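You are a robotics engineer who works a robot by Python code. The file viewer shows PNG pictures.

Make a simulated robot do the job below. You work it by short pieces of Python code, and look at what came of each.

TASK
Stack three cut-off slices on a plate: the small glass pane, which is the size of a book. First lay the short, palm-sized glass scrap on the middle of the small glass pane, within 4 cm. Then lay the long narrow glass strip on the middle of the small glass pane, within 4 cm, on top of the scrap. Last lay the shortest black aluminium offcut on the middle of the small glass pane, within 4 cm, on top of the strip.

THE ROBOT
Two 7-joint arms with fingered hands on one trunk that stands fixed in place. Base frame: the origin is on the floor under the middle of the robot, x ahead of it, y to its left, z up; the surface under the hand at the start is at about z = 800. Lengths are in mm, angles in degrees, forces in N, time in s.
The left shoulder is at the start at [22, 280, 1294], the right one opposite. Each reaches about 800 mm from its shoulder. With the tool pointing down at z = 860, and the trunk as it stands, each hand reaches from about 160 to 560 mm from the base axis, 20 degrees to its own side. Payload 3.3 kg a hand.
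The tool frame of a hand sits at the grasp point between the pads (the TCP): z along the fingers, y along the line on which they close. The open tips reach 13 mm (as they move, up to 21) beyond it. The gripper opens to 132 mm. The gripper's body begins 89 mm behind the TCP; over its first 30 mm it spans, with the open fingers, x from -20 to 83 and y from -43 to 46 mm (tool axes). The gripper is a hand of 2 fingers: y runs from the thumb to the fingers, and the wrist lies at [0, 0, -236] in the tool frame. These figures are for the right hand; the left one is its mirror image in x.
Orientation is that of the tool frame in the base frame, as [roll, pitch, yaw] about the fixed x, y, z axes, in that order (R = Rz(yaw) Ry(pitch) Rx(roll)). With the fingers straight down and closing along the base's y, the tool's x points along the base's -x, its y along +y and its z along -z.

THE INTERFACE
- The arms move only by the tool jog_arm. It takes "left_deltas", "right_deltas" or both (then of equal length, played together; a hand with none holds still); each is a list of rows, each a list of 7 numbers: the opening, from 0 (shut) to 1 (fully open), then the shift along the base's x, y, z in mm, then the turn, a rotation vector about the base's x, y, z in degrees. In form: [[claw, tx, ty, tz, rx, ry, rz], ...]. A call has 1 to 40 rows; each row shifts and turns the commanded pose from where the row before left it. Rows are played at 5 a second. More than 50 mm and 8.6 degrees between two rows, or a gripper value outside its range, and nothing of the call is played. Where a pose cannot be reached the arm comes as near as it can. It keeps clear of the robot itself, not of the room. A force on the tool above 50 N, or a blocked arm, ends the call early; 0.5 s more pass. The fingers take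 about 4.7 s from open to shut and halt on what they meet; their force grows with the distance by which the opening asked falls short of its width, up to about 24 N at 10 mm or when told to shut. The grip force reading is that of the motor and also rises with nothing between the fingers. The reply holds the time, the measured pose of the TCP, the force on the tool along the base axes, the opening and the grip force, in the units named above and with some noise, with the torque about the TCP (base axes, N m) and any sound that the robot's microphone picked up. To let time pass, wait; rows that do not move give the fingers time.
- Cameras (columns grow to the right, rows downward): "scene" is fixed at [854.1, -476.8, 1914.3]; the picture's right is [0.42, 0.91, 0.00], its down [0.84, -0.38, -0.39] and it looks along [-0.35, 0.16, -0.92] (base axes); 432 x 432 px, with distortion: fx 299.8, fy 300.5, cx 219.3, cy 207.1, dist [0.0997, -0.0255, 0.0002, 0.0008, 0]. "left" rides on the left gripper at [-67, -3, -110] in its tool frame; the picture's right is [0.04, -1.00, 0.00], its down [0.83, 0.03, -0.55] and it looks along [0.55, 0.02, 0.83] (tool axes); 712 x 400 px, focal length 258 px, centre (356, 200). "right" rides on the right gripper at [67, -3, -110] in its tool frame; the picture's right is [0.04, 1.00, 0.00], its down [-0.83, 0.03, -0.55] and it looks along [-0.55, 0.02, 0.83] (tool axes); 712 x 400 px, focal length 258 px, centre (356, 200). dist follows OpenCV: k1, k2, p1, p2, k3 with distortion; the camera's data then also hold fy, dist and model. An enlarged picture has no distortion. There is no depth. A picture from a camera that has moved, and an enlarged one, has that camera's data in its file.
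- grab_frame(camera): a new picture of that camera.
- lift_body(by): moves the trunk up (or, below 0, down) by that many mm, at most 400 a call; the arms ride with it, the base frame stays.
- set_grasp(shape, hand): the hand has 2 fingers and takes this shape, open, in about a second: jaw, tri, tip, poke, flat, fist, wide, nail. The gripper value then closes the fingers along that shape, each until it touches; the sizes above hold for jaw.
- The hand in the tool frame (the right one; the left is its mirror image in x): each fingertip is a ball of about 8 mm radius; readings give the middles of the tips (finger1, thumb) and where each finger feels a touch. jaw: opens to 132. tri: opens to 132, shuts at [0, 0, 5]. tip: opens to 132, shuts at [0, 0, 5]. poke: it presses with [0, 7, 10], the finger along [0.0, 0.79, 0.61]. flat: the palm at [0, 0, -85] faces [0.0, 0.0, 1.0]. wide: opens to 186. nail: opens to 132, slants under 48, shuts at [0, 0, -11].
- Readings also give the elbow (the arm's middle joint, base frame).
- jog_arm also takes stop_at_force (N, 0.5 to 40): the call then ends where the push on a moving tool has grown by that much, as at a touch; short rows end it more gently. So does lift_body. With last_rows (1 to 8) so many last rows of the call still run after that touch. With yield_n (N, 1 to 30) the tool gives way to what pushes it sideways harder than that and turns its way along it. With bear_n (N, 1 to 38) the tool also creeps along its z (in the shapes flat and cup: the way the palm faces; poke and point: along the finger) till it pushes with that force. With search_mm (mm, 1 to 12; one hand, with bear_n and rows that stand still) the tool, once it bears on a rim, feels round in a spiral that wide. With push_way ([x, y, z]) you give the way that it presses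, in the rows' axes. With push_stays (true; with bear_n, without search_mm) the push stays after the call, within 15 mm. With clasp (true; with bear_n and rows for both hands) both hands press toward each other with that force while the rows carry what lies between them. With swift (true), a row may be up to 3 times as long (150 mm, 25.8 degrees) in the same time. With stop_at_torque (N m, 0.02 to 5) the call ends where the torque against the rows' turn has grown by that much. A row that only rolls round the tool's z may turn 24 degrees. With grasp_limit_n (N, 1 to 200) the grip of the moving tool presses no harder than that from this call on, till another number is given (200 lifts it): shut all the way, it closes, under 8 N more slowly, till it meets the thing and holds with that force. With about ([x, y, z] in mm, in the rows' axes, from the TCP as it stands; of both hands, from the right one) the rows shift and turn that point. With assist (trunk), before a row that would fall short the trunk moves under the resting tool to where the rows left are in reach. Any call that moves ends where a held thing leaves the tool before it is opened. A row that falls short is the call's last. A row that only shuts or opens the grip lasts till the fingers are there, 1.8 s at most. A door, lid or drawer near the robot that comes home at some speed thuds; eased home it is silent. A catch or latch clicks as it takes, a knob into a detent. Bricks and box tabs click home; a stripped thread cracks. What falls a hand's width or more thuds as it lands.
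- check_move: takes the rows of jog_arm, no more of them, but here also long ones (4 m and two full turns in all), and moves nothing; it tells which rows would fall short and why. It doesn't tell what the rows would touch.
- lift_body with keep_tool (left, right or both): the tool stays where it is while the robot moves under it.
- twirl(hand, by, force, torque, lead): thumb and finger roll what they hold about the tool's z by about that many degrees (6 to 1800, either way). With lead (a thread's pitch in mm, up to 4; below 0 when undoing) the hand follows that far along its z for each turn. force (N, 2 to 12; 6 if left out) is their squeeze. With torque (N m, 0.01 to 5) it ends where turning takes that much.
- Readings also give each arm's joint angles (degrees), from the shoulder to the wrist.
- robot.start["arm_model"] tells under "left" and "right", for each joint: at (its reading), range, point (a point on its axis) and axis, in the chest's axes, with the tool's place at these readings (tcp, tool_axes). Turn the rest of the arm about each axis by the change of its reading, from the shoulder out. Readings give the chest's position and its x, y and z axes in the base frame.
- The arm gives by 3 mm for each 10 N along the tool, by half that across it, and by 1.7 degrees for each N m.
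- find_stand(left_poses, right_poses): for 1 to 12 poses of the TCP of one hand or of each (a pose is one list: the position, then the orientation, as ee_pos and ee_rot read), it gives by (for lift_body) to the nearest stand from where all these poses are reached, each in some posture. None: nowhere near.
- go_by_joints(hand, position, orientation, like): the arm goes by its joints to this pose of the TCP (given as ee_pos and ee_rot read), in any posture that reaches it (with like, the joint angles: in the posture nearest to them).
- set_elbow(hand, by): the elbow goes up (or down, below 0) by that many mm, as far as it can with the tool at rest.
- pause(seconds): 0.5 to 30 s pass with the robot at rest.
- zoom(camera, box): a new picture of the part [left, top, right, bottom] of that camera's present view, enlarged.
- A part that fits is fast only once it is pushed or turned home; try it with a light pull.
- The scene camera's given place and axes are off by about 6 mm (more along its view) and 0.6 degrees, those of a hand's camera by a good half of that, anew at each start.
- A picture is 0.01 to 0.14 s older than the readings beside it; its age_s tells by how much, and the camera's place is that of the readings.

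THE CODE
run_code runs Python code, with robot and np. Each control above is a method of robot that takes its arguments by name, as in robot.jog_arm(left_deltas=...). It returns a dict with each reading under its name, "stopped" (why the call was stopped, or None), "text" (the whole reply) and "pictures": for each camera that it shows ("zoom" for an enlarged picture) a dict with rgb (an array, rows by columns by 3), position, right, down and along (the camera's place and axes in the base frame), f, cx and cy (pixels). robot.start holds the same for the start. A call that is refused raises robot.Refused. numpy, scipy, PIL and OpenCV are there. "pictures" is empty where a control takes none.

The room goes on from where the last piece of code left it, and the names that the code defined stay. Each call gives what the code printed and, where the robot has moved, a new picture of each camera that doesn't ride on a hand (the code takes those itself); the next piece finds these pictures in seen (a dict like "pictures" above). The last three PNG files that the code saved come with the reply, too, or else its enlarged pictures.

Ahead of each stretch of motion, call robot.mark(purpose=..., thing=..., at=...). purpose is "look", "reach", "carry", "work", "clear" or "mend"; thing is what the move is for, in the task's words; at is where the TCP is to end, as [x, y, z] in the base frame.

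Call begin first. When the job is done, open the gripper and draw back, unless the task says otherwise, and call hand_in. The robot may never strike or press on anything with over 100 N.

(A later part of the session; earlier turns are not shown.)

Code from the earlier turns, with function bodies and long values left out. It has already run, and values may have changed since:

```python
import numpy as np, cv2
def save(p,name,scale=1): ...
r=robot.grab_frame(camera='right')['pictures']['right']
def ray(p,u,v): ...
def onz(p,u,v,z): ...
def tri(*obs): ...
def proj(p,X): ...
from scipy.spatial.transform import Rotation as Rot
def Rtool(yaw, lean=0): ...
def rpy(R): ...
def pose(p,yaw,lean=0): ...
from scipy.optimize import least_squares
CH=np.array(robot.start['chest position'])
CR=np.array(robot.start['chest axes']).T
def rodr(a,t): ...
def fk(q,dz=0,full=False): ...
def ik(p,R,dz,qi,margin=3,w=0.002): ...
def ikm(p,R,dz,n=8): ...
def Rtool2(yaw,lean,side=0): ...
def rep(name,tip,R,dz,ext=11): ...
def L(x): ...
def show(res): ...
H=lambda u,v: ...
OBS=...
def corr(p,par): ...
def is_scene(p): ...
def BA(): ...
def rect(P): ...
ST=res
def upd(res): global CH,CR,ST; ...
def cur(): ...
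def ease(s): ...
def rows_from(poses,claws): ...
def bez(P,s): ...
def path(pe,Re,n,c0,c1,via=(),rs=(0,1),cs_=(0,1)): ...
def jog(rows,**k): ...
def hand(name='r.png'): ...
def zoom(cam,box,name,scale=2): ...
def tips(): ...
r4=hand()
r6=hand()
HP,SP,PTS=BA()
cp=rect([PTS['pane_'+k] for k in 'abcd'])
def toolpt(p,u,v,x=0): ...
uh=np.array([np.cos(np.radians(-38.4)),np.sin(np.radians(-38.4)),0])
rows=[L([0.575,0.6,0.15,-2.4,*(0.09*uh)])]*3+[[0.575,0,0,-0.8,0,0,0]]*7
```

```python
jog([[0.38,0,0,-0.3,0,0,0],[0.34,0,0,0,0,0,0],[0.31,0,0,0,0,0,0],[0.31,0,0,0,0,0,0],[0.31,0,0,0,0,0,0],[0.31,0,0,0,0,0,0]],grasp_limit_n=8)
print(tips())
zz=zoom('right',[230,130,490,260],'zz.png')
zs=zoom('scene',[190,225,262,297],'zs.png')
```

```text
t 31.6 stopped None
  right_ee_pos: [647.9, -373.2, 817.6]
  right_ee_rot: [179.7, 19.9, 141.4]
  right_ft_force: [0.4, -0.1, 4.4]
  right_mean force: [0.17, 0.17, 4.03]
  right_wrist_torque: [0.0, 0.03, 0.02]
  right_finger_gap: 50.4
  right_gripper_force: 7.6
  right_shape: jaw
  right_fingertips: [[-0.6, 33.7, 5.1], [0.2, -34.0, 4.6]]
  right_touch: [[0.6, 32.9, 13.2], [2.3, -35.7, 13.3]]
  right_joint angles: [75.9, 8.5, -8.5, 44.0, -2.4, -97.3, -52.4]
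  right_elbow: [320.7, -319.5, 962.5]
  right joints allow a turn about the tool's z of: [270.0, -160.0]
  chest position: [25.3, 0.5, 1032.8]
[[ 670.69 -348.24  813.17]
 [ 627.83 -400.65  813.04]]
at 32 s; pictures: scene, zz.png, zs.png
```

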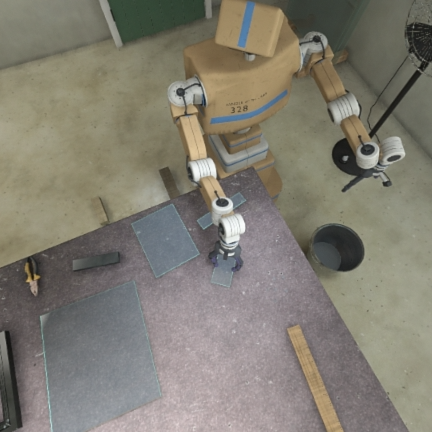

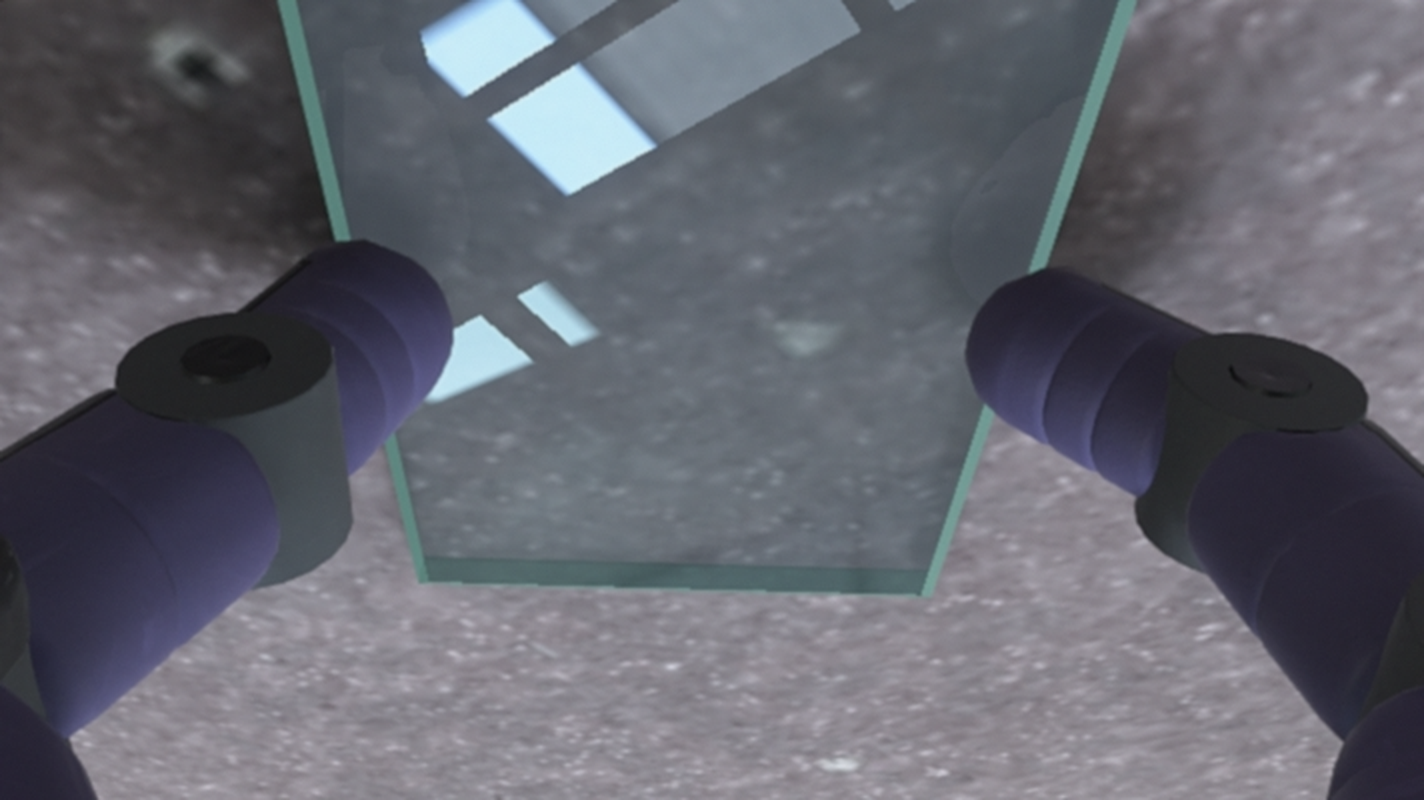

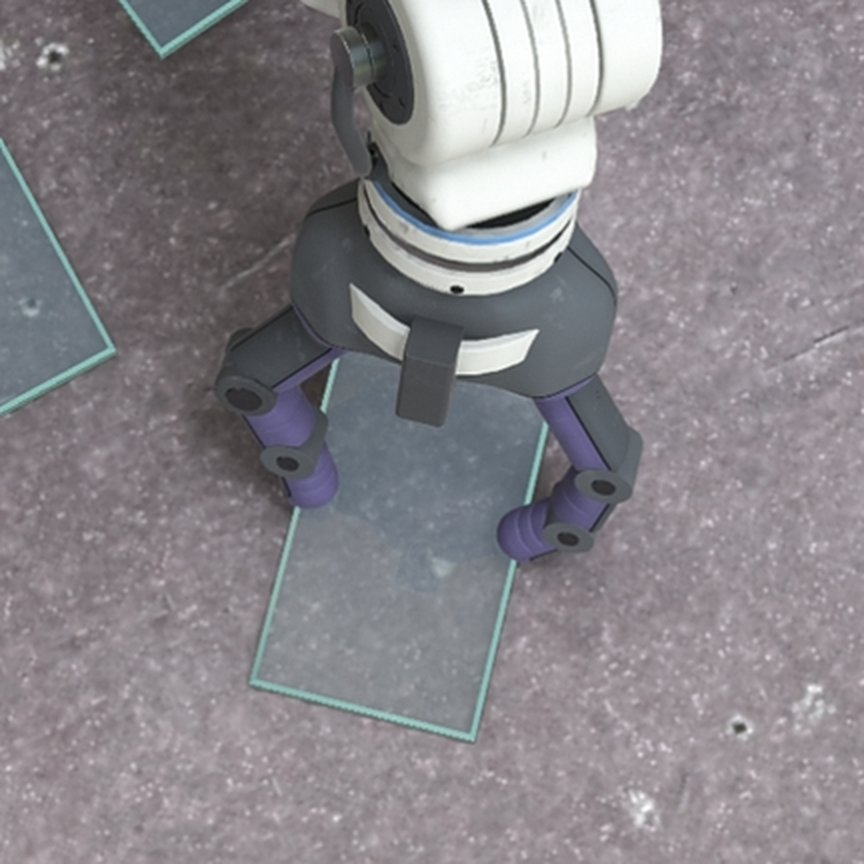

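```python
robot.mark(purpose='carry',thing='short, palm-sized glass scrap',at=[450.0,-535.0,821.5])
jog([[0.31,0,0,dz,0,0,0] for dz in (1.5,2,3,4,4,3)])
print(tips())
r7=hand()
zz=zoom('right',[230,130,490,260],'zz.png')
zs=zoom('scene',[190,225,262,297],'zs.png')
```

```text
t 33.1 stopped None
  right_ee_pos: [649.3, -374.4, 832.4]
  right_ee_rot: [179.9, 19.9, 141.4]
  right_ft_force: [0.4, 0.4, -1.3]
  right_wrist_torque: [-0.02, -0.01, 0.03]
  right_finger_gap: 49.4
  right_gripper_force: 7.7
  right_shape: jaw
  right_fingertips: [[-0.6, 33.7, 5.1], [0.2, -34.0, 4.6]]
  right_touch: [[0.3, 33.1, 14.0], [1.6, -37.1, 14.0]]
  right_joint angles: [78.1, 8.5, -8.5, 43.0, -2.7, -98.4, -52.6]
  right_elbow: [323.9, -320.2, 972.1]
  right joints allow a turn about the tool's z of: [260.0, -150.0]
  chest position: [25.9, 0.2, 1032.8]
[[ 672.11 -349.48  827.86]
 [ 629.19 -401.84  827.95]]
at 33 s; pictures: scene, r.png, zz.png, zs.png
```

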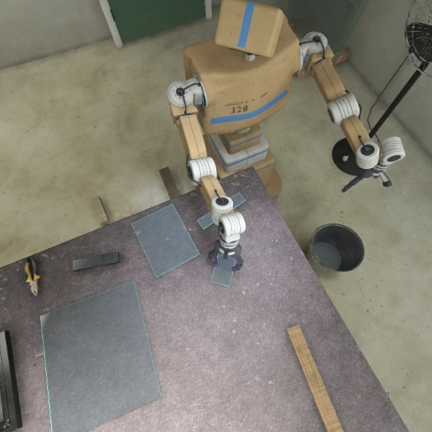

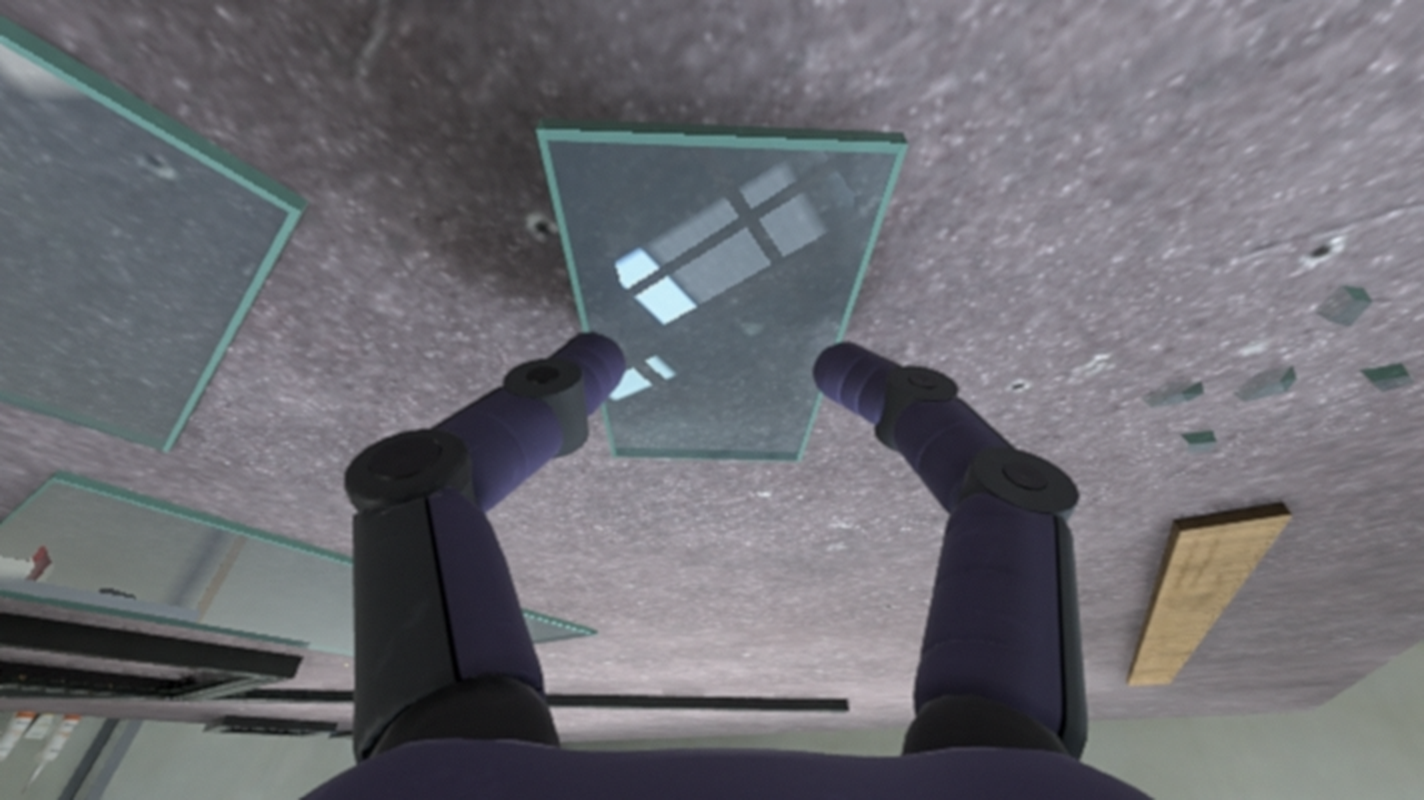

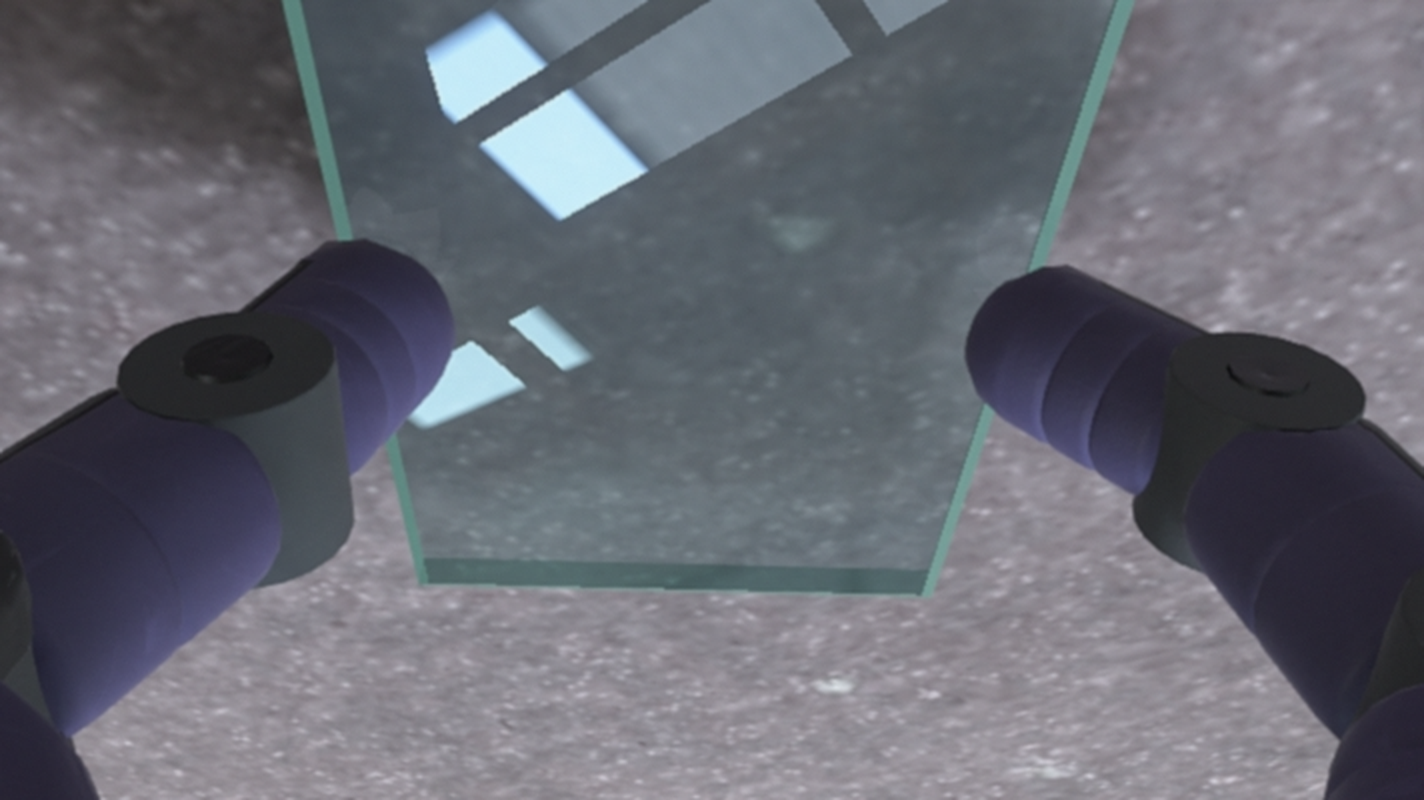

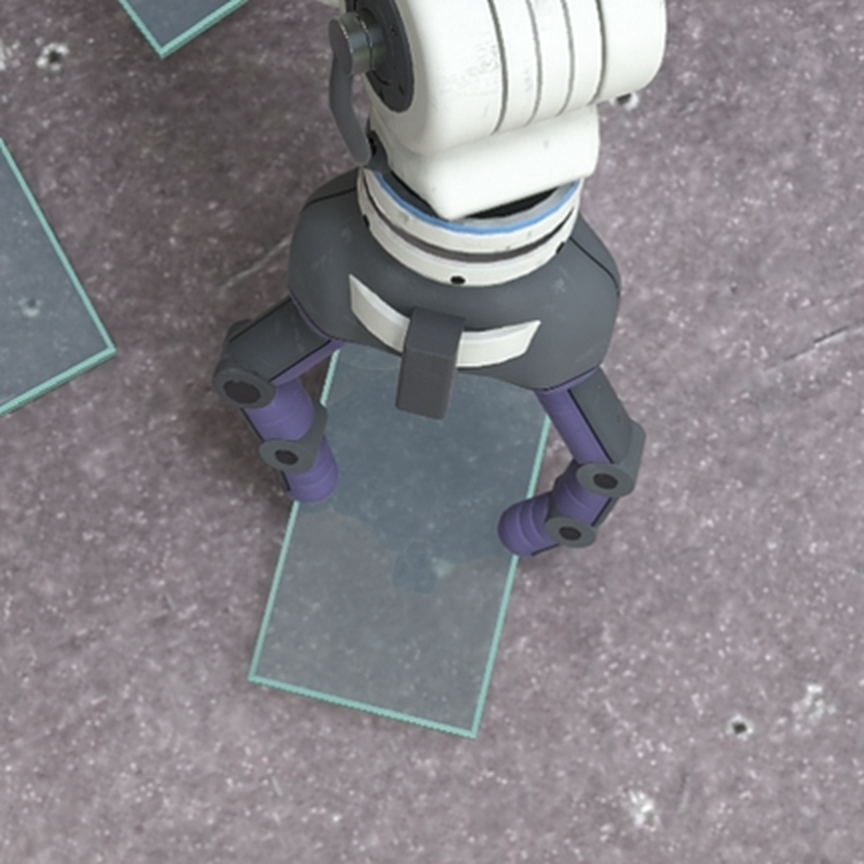

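```python
for uv in [(100,127),(712,154),(1150,174)]: print('edge',onz(corr(r,HP),*H(*uv),795))
def simrows(rows,every=4):
    q=np.array(ST['right_joint angles'],float);p,R=cur()
    for i,row in enumerate(rows):
        p=p+row[1:4];R=Rot.from_rotvec(np.radians(row[4:7])).as_matrix()@R
        q,e=ik(p,R,0,q,margin=0.5,w=0.02)
        if i%every==every-1 or i==len(rows)-1: print(i,np.round(p),np.round(q),'elbow',np.round(fk(q,0,True)[2][3]),round(e,1))
HS=-70
Rp=Rtool2(HS,19.9)
# scrap centre in the tool frame
pc=corr(r7,HP);P,R=cur()
cor=[onz(pc,*H(*uv),819.6) for uv in [(537,128),(908,144),(801,461),(612,457)]]
cc=rect(cor);loc=R.T@(cc-P);print(loc)
pe=np.r_[cp[:2],0]-Rp@loc;pe[2]=831
rows=path(pe,Rp,18,0.31,0.31,via=[P+(pe-P)*0.2+[0,0,14],P+(pe-P)*0.9+[0,0,16]])
simrows(rows,3)
print(robot.check_move(right_deltas=rows+[[0.31,0,0,-12,0,0,0]])['text'])
```

```text
edge [ 294.64 -844.23  795.  ]
edge [ 294.7  -425.47  795.  ]
edge [ 295.19 -110.43  795.  ]
centre [ 648.79 -376.38  819.6 ] len 118.3 wid 69.2 heading -38.5
[ 3.57 -1.89 12.32]
2 [ 640. -382.  835.] [ 78.   9.  -9.  44.  -2. -99. -52.] elbow [ 323. -322.  970.] 0.0
5 [ 605. -411.  840.] [  71.   13.   -7.   59.   -1. -109.  -50.] elbow [ 310. -342.  937.] 0.0
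8 [ 544. -461.  843.] [  61.   20.   -2.   75.    0. -114.  -49.] elbow [ 284. -376.  901.] 19.2
11 [ 486. -507.  840.] [  49.   25.    6.   90.    0. -114.  -48.] elbow [ 241. -403.  859.] 43.6
14 [ 459. -530.  834.] [  43.   27.   11.   96.   -0. -114.  -46.] elbow [ 218. -414.  843.] 49.8
17 [ 453. -535.  831.] [  41.   27.   12.   96.   -0. -114.  -44.] elbow [ 214. -416.  840.] 50.4
right hand would fall short: row 8, 9, 10, 11, 12, 13, 14, 15 (row 8: joint 6 at its end (1 is at the shoulder); short by 12.0 mm and 1.0 degrees; another posture of the arm reaches the last pose; with assist the robot looks for a place from which the rows are in reach)
right fingertips at the last pose, as now bent (base frame): [[484.0, -525.0, 814.0], [421.0, -548.0, 814.0]]
at 33 s; pictures: scene
```

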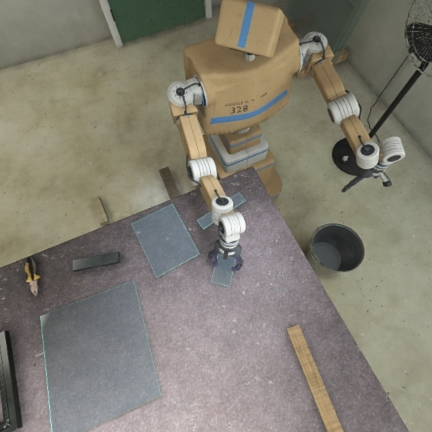

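```python
def ikz(p,R,qi,ez):
    def f(q):
        pp,RR,pts=fk(q,0,True)
        return np.r_[pp-p,200*Rot.from_matrix(RR@R.T).as_rotvec(),0.2*(pts[3][2]-ez),0.002*(q-qi)]
    s=least_squares(f,np.array(qi,float),max_nfev=100)
    return s.x,np.linalg.norm(s.fun[:6]),fk(s.x,0,True)[2][3]
P,R=cur()
for name,p_,R_,ezs,qi in [('now',P,R,(985,1000,1015,1030),[80,14,-35,45,-20,-90,-30]),('mid',np.array([544,-461,843.]),Rtool2(-54,20),(900,930,960,990),[70,35,-40,80,-20,-100,-10]),('pane',pe,Rp,(870,900,930,960),[60,50,-40,90,-20,-100,0]),
   ('strip',np.array([435,-289,817.]),Rtool2(-78,20),(870,900,930,960,990),[60,30,-50,90,-20,-100,-30]),('strip0',np.array([435,-289,817.]),Rtool2(-78,0),(870,900,930,960,990),[60,30,-50,90,-20,-100,-30])]:
    for ez in ezs:
        q,e,el=ikz(p_,R_,qi,ez);print(name,ez,np.round(q),round(e,1),np.round(el))
```

```text
now 985 [ 81.   9.  -7.  37. -13. -95. -44.] 0.0 [ 326. -321.  985.]
now 1000 [ 84.  10.  -7.  32. -28. -93. -31.] 0.0 [ 328. -327. 1000.]
now 1015 [ 87.  11.  -9.  26. -35. -89. -25.] 0.0 [ 328. -330. 1015.]
now 1030 [ 90.  11. -11.  20. -39. -86. -20.] 0.0 [ 329. -330. 1030.]
mid 900 [  61.   19.   -1.   78.   -2. -119.  -48.] 0.0 [ 284. -374.  900.]
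mid 930 [  68.   28.  -30.   72.   49. -123.  -81.] 0.0 [ 284. -405.  930.]
mid 960 [  76.   31.  -49.   62.   74. -131.  -98.] 0.0 [ 292. -409.  960.]
mid 990 [  84.   31.  -69.   50.   92. -144. -111.] 0.0 [ 301. -405.  990.]
pane 870 [  48.   32.    3.   93.   10. -128.  -49.] 0.0 [ 230. -432.  870.]
pane 900 [  52.   42.  -19.   91.   42. -131.  -65.] 0.0 [ 220. -469.  900.]
pane 930 [  59.   49.  -37.   87.   61. -137.  -75.] 0.0 [ 219. -487.  930.]
pane 960 [  69.   53.  -56.   83.   77. -143.  -82.] 0.0 [ 222. -496.  960.]
strip 870 [  56.   18.  -38.  105.   23. -147.  -11.] 0.0 [ 272. -354.  870.]
strip 900 [  63.   24.  -52.  104.   40. -149.  -17.] 0.0 [ 282. -379.  900.]
strip 930 [  71.   28.  -65.  102.   53. -153.  -22.] 0.0 [ 290. -393.  930.]
strip 960 [  79.   30.  -78.  101.   65. -156.  -26.] 0.0 [ 297. -399.  960.]
strip 990 [  87.   30.  -91.   99.   76. -161.  -29.] 0.0 [ 304. -400.  990.]
strip0 870 [  55.   20.  -26.  101.   38. -150.  -29.] 0.0 [ 268. -365.  870.]
strip0 900 [  62.   27.  -42.   99.   55. -155.  -36.] 0.0 [ 274. -396.  900.]
strip0 930 [  69.   32.  -56.   96.   69. -160.  -41.] 0.0 [ 279. -414.  930.]
strip0 960 [  77.   35.  -70.   94.   80. -165.  -45.] 0.0 [ 284. -424.  960.]
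strip0 990 [  85.   36.  -85.   91.   91. -172.  -48.] 0.0 [ 289. -428.  990.]
at 33 s; pictures: none, as the robot has not moved
```

```python
CHs,CRs=CH.copy(),CR.copy()
CH=np.array([7.7,0,1293.6]);CR=Rot.from_euler('y',0.7,degrees=True).as_matrix()
mid=np.array([562,-447,838.]);Rm=Rtool2(-42,19.9)
for dz in (-120,-100,-80,-60):
  for name,p_,R_ in [('mid',mid,Rm),('pane',pe+[0,0,35],Rp),('strip',np.array([435,-289,817.]),Rtool2(-78,20)),('strip up',np.array([435,-289,865.]),Rtool2(-78,20)),('between',np.array([443,-400,865.]),Rtool2(-75,20))]:
    q,e=ik(p_,R_,dz,np.array([45,10,0,75,0,-100,-40.]),margin=0.5)
    print(dz,name,np.round(q),round(e,1),np.round(fk(q,dz,True)[2][3]),'d %.0f'%np.linalg.norm(p_-236*R_[:,2]-[22.7,-278.8,1294.7+dz]))
CH,CR=CHs,CRs
P,R=cur()
rows=path(mid,Rm,10,0.31,0.31,via=[P+(mid-P)*0.3+[0,0,5]])
simrows(rows,5)
print(robot.check_move(right_deltas=rows)['text'])
```

```text
-120 mid [ 46.  16.   2.  63.  -8. -93. -51.] 0.0 [ 242. -358.  998.] d 506
-120 pane [  33.   25.    8.   86.    1. -110.  -40.] 0.0 [ 189. -404.  969.] d 450
-120 strip [  28.   11.  -24.   95.    0. -114.    5.] 24.0 [ 179. -323.  932.] d 424
-120 strip up [  27.   12.  -21.  102.    0. -114.    2.] 53.4 [ 176. -331.  931.] d 411
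-120 between [  27.   18.   -7.  100.    0. -114.  -16.] 29.0 [ 174. -365.  940.] d 411
-100 mid [ 45.  16.   1.  61.  -7. -89. -51.] 0.0 [ 239. -357. 1014.] d 511
-100 pane [  32.   24.    8.   84.    1. -107.  -39.] 0.0 [ 183. -401.  983.] d 454
-100 strip [  28.   10.  -25.   92.    0. -114.    6.] 11.1 [ 180. -320.  952.] d 431
-100 strip up [  28.   12.  -22.   99.    0. -114.    3.] 41.4 [ 178. -328.  951.] d 416
-100 between [  27.   18.   -8.   97.    0. -114.  -15.] 17.1 [ 174. -363.  959.] d 416
-80 mid [ 44.  15.   0.  58.  -7. -86. -50.] 0.0 [ 236. -357. 1031.] d 517
-80 pane [  30.   24.    8.   82.    2. -104.  -39.] 0.0 [ 178. -399.  998.] d 459
-80 strip [  29.   12.  -30.   89.   10. -114.    1.] 0.0 [ 183. -325.  975.] d 438
-80 strip up [  28.   11.  -23.   96.    0. -114.    4.] 29.1 [ 179. -325.  972.] d 421
-80 between [  27.   17.   -9.   95.    0. -114.  -14.] 4.9 [ 174. -361.  979.] d 422
-60 mid [ 44.  15.  -1.  55.  -7. -82. -50.] 0.0 [ 235. -356. 1049.] d 523
-60 pane [  29.   23.    7.   80.    2. -100.  -39.] 0.0 [ 174. -397. 1013.] d 465
-60 strip [  28.   12.  -31.   86.   12. -110.    1.] 0.0 [ 179. -324.  992.] d 447
-60 strip up [  28.   11.  -24.   93.    0. -114.    5.] 16.3 [ 180. -322.  992.] d 428
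-60 between [  27.   18.  -13.   93.    6. -112.  -16.] 0.0 [ 171. -366.  998.] d 428
4 [ 614. -403.  837.] [  71.   12.   -5.   58.   -3. -106.  -54.] elbow [ 312. -338.  939.] 0.0
9 [ 562. -447.  838.] [  61.   17.    0.   75.    0. -114.  -61.] elbow [ 287. -365.  899.] 4.1
right hand would fall short: row 9 (row 9: joint 6 at its end (1 is at the shoulder); short by 6.0 mm and 0.0 degrees; another posture of the arm reaches the last pose; with assist the robot looks for a place from which the rows are in reach)
right fingertips at the last pose, as now bent (base frame): [[584.0, -423.0, 833.0], [539.0, -473.0, 833.0]]
at 33 s; pictures: scene
```

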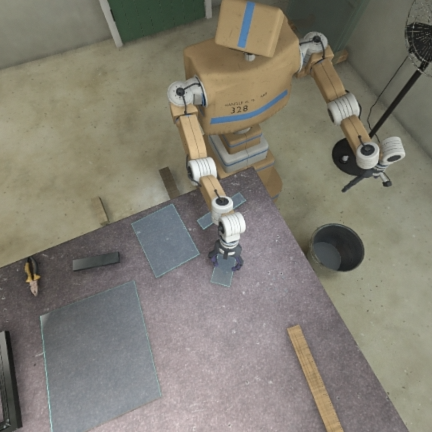

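```python
robot.mark(purpose='carry',thing='short, palm-sized glass scrap',at=L([pe[0],pe[1],821.5]))
mid=np.array([579,-433,839.]);Rm=Rtool2(-44,19.9)
jog(path(mid,Rm,8,0.31,0.31,via=[P+(mid-P)*0.3+[0,0,5]]))
if ST['right_gripper_force']>4 and ST['stopped'] is None:
    res=upd(robot.lift_body(by=170,keep_tool='right'));show(res);print(res['chest axes'])
r8=hand()
```

```text
t 35.7 stopped None
  right_ee_pos: [579.0, -432.0, 840.2]
  right_ee_rot: [179.7, 19.7, 136.0]
  right_ft_force: [0.3, -0.6, -0.4]
  right_wrist_torque: [-0.02, -0.01, 0.02]
  right_finger_gap: 49.4
  right_gripper_force: 7.8
  right_shape: jaw
  right_fingertips: [[-0.6, 33.7, 5.1], [0.2, -34.0, 4.6]]
  right_touch: [[0.8, 32.9, 14.8], [1.9, -37.8, 14.0]]
  right_joint angles: [64.4, 15.3, -1.2, 72.4, -3.4, -114.9, -54.4]
  right_elbow: [296.2, -354.7, 910.8]
  right joints allow a turn about the tool's z of: [250.0, -140.0]
  chest position: [25.7, -0.1, 1032.8]
t 38.8 stopped None
  right_ee_pos: [578.5, -432.0, 837.6]
  right_ee_rot: [179.6, 19.9, 136.1]
  right_ft_force: [0.6, 0.1, -1.5]
  right_wrist_torque: [0.03, 0.0, 0.03]
  right_finger_gap: 49.4
  right_gripper_force: 8.0
  right_shape: jaw
  right_fingertips: [[-0.6, 33.7, 5.1], [0.2, -34.0, 4.6]]
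  right_touch: [[0.8, 33.1, 13.8], [1.8, -37.0, 13.7]]
  right_joint angles: [47.5, 13.8, -3.2, 57.8, -0.6, -87.9, -51.5]
  right_elbow: [249.4, -350.0, 1026.5]
  chest position: [10.6, -1.5, 1202.2]
[[0.9996, 0.0, -0.0287], [0.0, 1.0, 0.0008], [0.0287, -0.0008, 0.9996]]
at 39 s; pictures: scene, r.png
```

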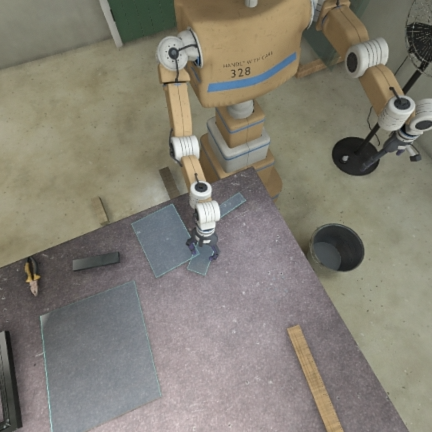

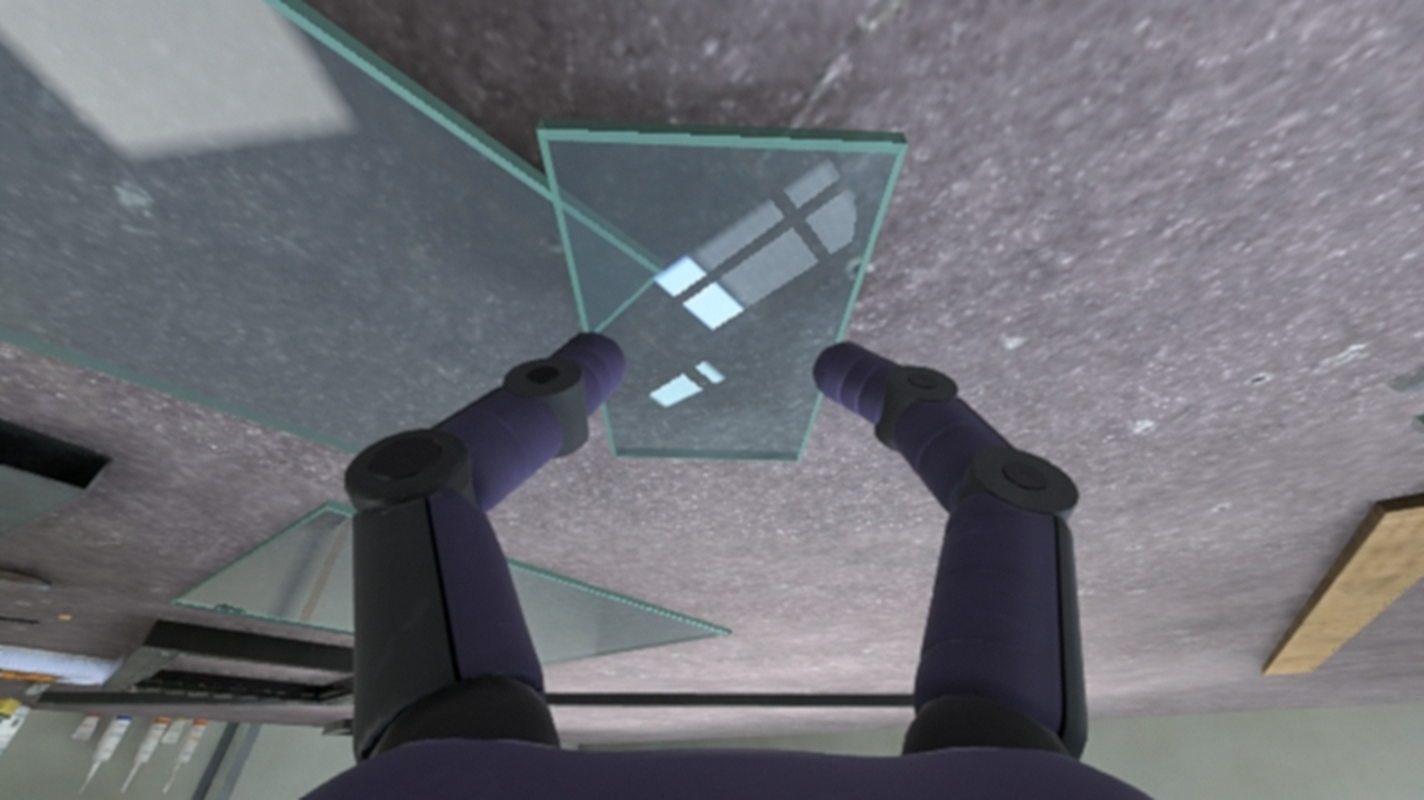

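```python
P,R=cur()
pe[2]=829
rows=path(pe,Rp,11,0.31,0.31,via=[P+(pe-P)*0.3+[0,0,6],pe+[0,0,12]])
ck=robot.check_move(right_deltas=rows+[[0.31,0,0,-12,0,0,0]])['text'];print(ck)
if ck.startswith('every'):
    jog(rows)
    if ST['stopped'] is None:
        jog([[0.31,0,0,-2,0,0,0]]*2+[[0.31,0,0,-1,0,0,0]]*9,stop_at_force=2.5)
r9=hand()
zs=zoom('scene',[120,180,260,300],'zs.png')
```

```text
every row is in reach
right fingertips at the last pose, as now bent (base frame): [[485.0, -525.0, 814.0], [422.0, -548.0, 814.0]]
t 41.3 stopped None
  right_ee_pos: [453.7, -533.6, 832.2]
  right_ee_rot: [-179.6, 20.3, 109.9]
  right_ft_force: [0.5, -0.2, -1.1]
  right_wrist_torque: [0.0, -0.01, 0.02]
  right_finger_gap: 49.4
  right_gripper_force: 8.1
  right_shape: jaw
  right_fingertips: [[-0.6, 33.7, 5.1], [0.2, -34.0, 4.6]]
  right_touch: [[1.4, 32.4, 14.5], [2.2, -36.8, 13.7]]
  right_joint angles: [28.3, 23.7, 5.3, 82.5, 7.7, -101.6, -41.5]
  right_elbow: [168.8, -400.5, 978.9]
  right joints allow a turn about the tool's z of: [270.0, -200.0]
  chest position: [10.9, -0.1, 1201.0]
t 43.4 stopped stopped in row 8 (right hand): the force on the tool changed by as much as was asked; the commanded pose now lies on the row's line, as far along as the tool got
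  right_ee_pos: [453.7, -534.0, 822.6]
  right_ee_rot: [-180.0, 19.7, 109.9]
  right_ft_force: [-0.6, 0.0, 0.3]
  right_wrist_torque: [0.07, -0.04, 0.02]
  right_finger_gap: 49.7
  right_gripper_force: 7.6
  right_shape: jaw
  right_fingertips: [[-0.6, 33.7, 5.1], [0.2, -34.0, 4.6]]
  right_touch: [[1.4, 33.0, 14.2], [2.5, -36.8, 14.9]]
  right_joint angles: [27.9, 23.0, 6.2, 81.4, 7.6, -100.0, -42.0]
  right_elbow: [171.5, -398.6, 976.1]
  right joints allow a turn about the tool's z of: [270.0, -200.0]
  chest position: [10.7, -0.0, 1201.0]
  stopped in row 8 (right hand): the force on the tool changed by as much as was asked; the commanded pose now lies on the row's line, as far along as the tool got
at 43 s; pictures: scene, r.png, zs.png
```

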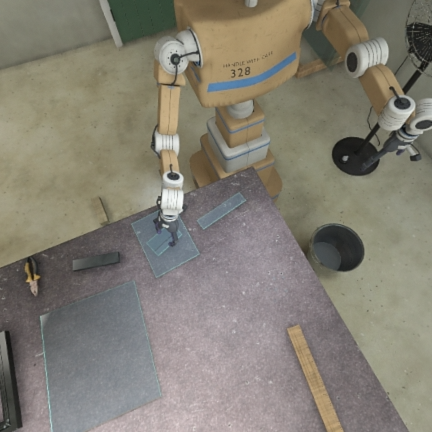

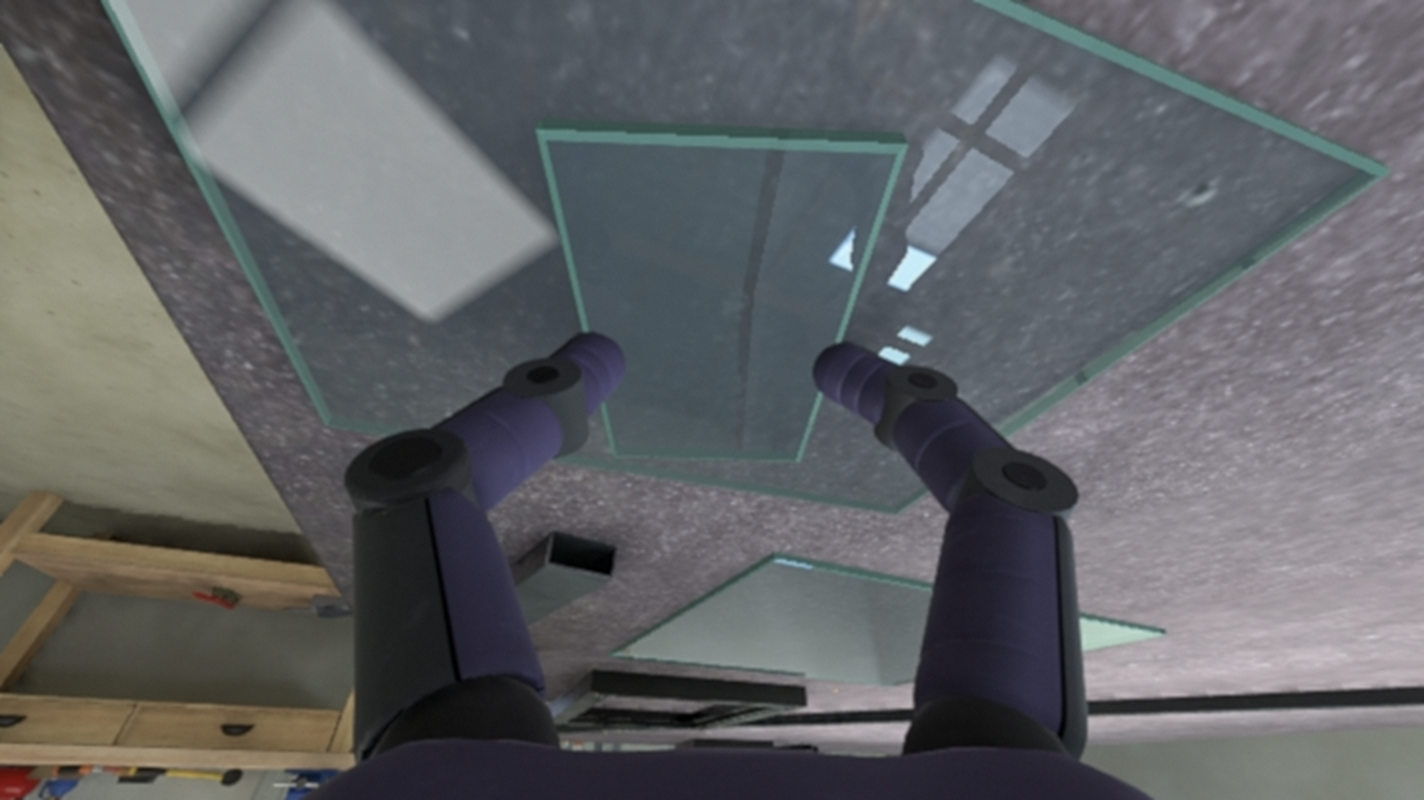

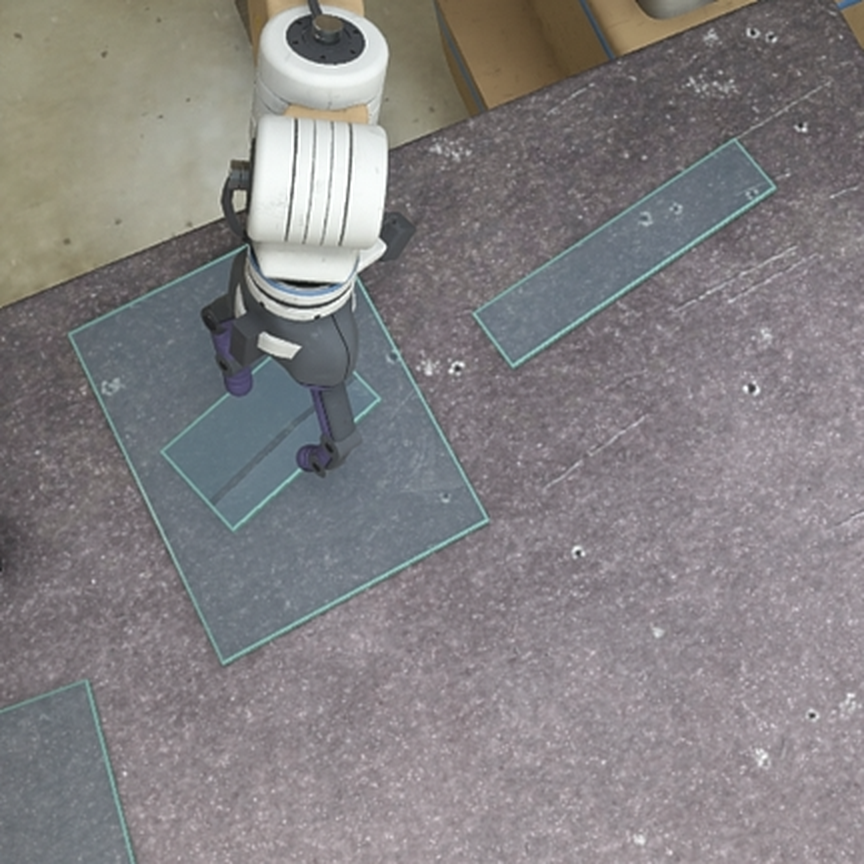

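```python
pc=corr(zs,SP)
cst=rect([onz(pc,*H(*uv),804) for uv in [(738,138),(777,188),(513,368),(472,314)]])
print(PTS['strip_a'],PTS['strip_b'],PTS['strip_c'],(PTS['strip_b']+PTS['strip_c'])/2)
robot.mark(purpose='clear',thing='short, palm-sized glass scrap',at=[453.7,-534.0,893.0])
jog([[0.47,0,0,0,0,0,0]])
if ST['right_finger_gap']>55:
    res=upd(robot.lift_body(by=70));show(res)
r10=hand()
zs=zoom('scene',[120,180,260,300],'zs.png')
```

```text
centre [ 434.67 -288.34  804.  ] len 211.2 wid 44.5 heading -78.3
[ 433.9  -394.71  803.59] [ 476.92 -386.04  803.57] [ 391.15 -189.57  803.45] [ 434.04 -287.81  803.51]
t 44.4 stopped None
  right_ee_pos: [453.8, -534.2, 822.5]
  right_ee_rot: [-179.9, 19.7, 109.9]
  right_ft_force: [-0.5, -0.2, 0.4]
  right_mean force: [-0.18, 0.2, 0.27]
  right_wrist_torque: [-0.02, -0.01, -0.01]
  right_finger_gap: 61.9
  right_gripper_force: 0.1
  right_shape: jaw
  right_fingertips: [[-0.9, 39.3, 4.6], [-0.8, -39.6, 4.7]]
  right_joint angles: [28.0, 23.1, 6.2, 81.3, 7.6, -100.0, -41.9]
  right_elbow: [170.0, -395.8, 974.2]
  right joints allow a turn about the tool's z of: [270.0, -200.0]
  chest position: [10.8, -0.0, 1201.0]
t 45.8 stopped None
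  right_ee_pos: [453.0, -534.5, 892.2]
  right_ee_rot: [-179.9, 19.7, 109.9]
  right_ft_force: [-0.2, -0.2, 0.0]
  right_wrist_torque: [-0.01, 0.02, 0.0]
  right_finger_gap: 62.0
  right_gripper_force: 0.0
  right_shape: jaw
  right_fingertips: [[-0.9, 39.3, 4.6], [-0.8, -39.6, 4.7]]
  right_joint angles: [27.8, 22.4, 9.2, 80.6, -2.5, -99.8, -34.8]
  right_elbow: [169.2, -392.8, 1047.5]
  chest position: [8.2, -1.0, 1270.5]
at 46 s; pictures: scene, r.png, zs.png
```

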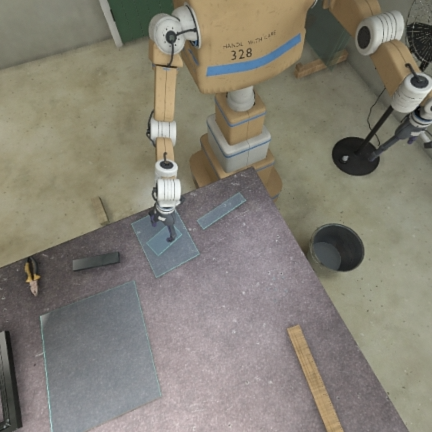

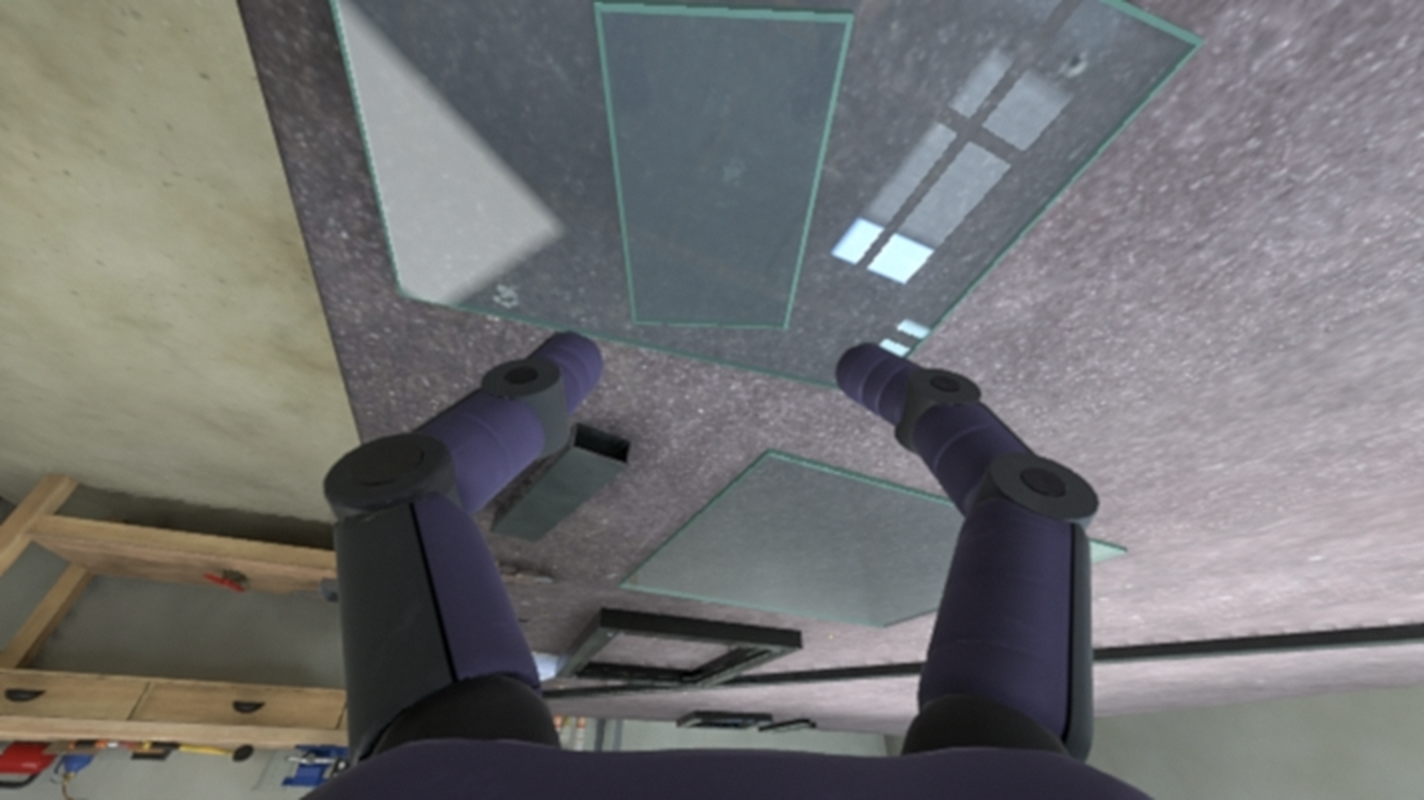

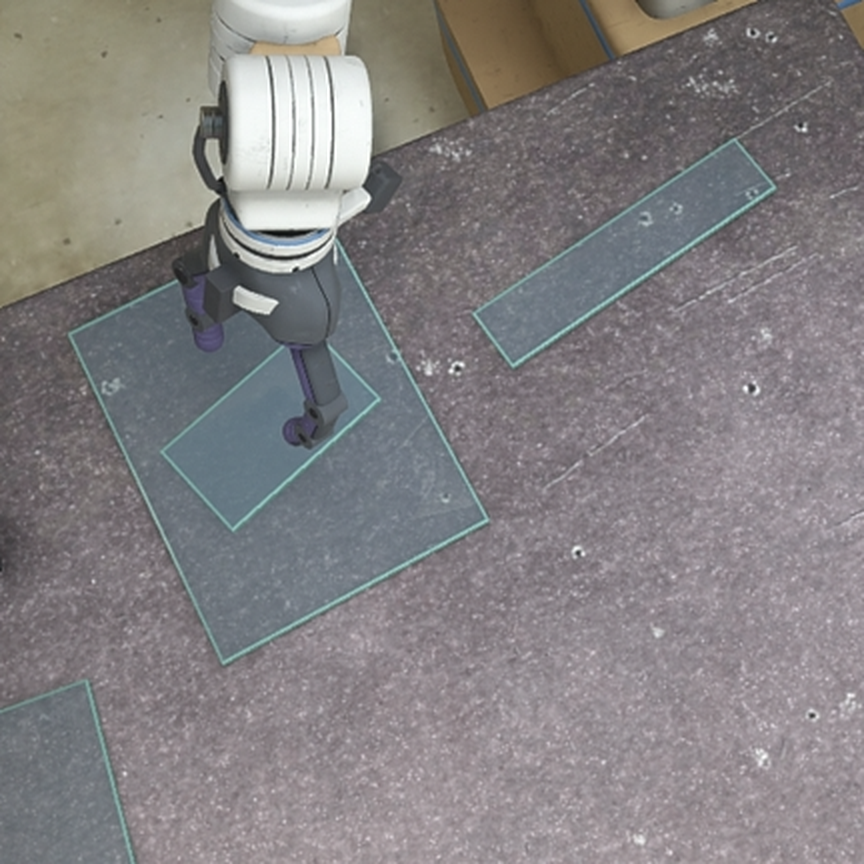

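```python
zfar=zoom('right',[310,325,430,392],'zfar.png')
zo=zoom('right',[225,205,345,275],'zo.png')
Rst=Rtool2(-78.3,20);ust=np.array([np.cos(np.radians(-78.3)),np.sin(np.radians(-78.3)),0])
pst=np.array([434.5,-288.2,815.5])-2*ust
robot.mark(purpose='reach',thing='long narrow glass strip',at=L(pst))
P,R=cur()
tgt=pst+[0,0,18]
rows=path(tgt,Rst,14,0.47,0.39,via=[tgt+[0,-20,40]])
ck=robot.check_move(right_deltas=rows+[[0.39,0,0,-22,0,0,0]])['text'];print(ck)
if ck.startswith('every'): jog(rows)
print(tips())
r11=hand()
```

```text
every row is in reach
right fingertips at the last pose, as now bent (base frame): [[473.0, -280.0, 808.0], [396.0, -296.0, 808.0]]
t 49.6 stopped None
  right_ee_pos: [435.4, -286.5, 834.4]
  right_ee_rot: [-179.9, 19.9, 101.5]
  right_ft_force: [0.0, -0.3, -0.3]
  right_wrist_torque: [0.0, 0.01, 0.01]
  right_finger_gap: 52.5
  right_gripper_force: 0.1
  right_shape: jaw
  right_fingertips: [[-0.9, 34.0, 5.0], [0.2, -34.9, 4.9]]
  right_joint angles: [26.9, 10.7, -29.9, 84.5, 6.1, -107.5, 5.6]
  right_elbow: [173.4, -321.7, 1024.8]
  right joints allow a turn about the tool's z of: [210.0, -230.0]
  chest position: [6.7, 0.5, 1271.2]
[[ 469.22 -282.24  829.95]
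 [ 401.48 -294.89  829.78]]
at 50 s; pictures: scene, zfar.png, zo.png, r.png
```

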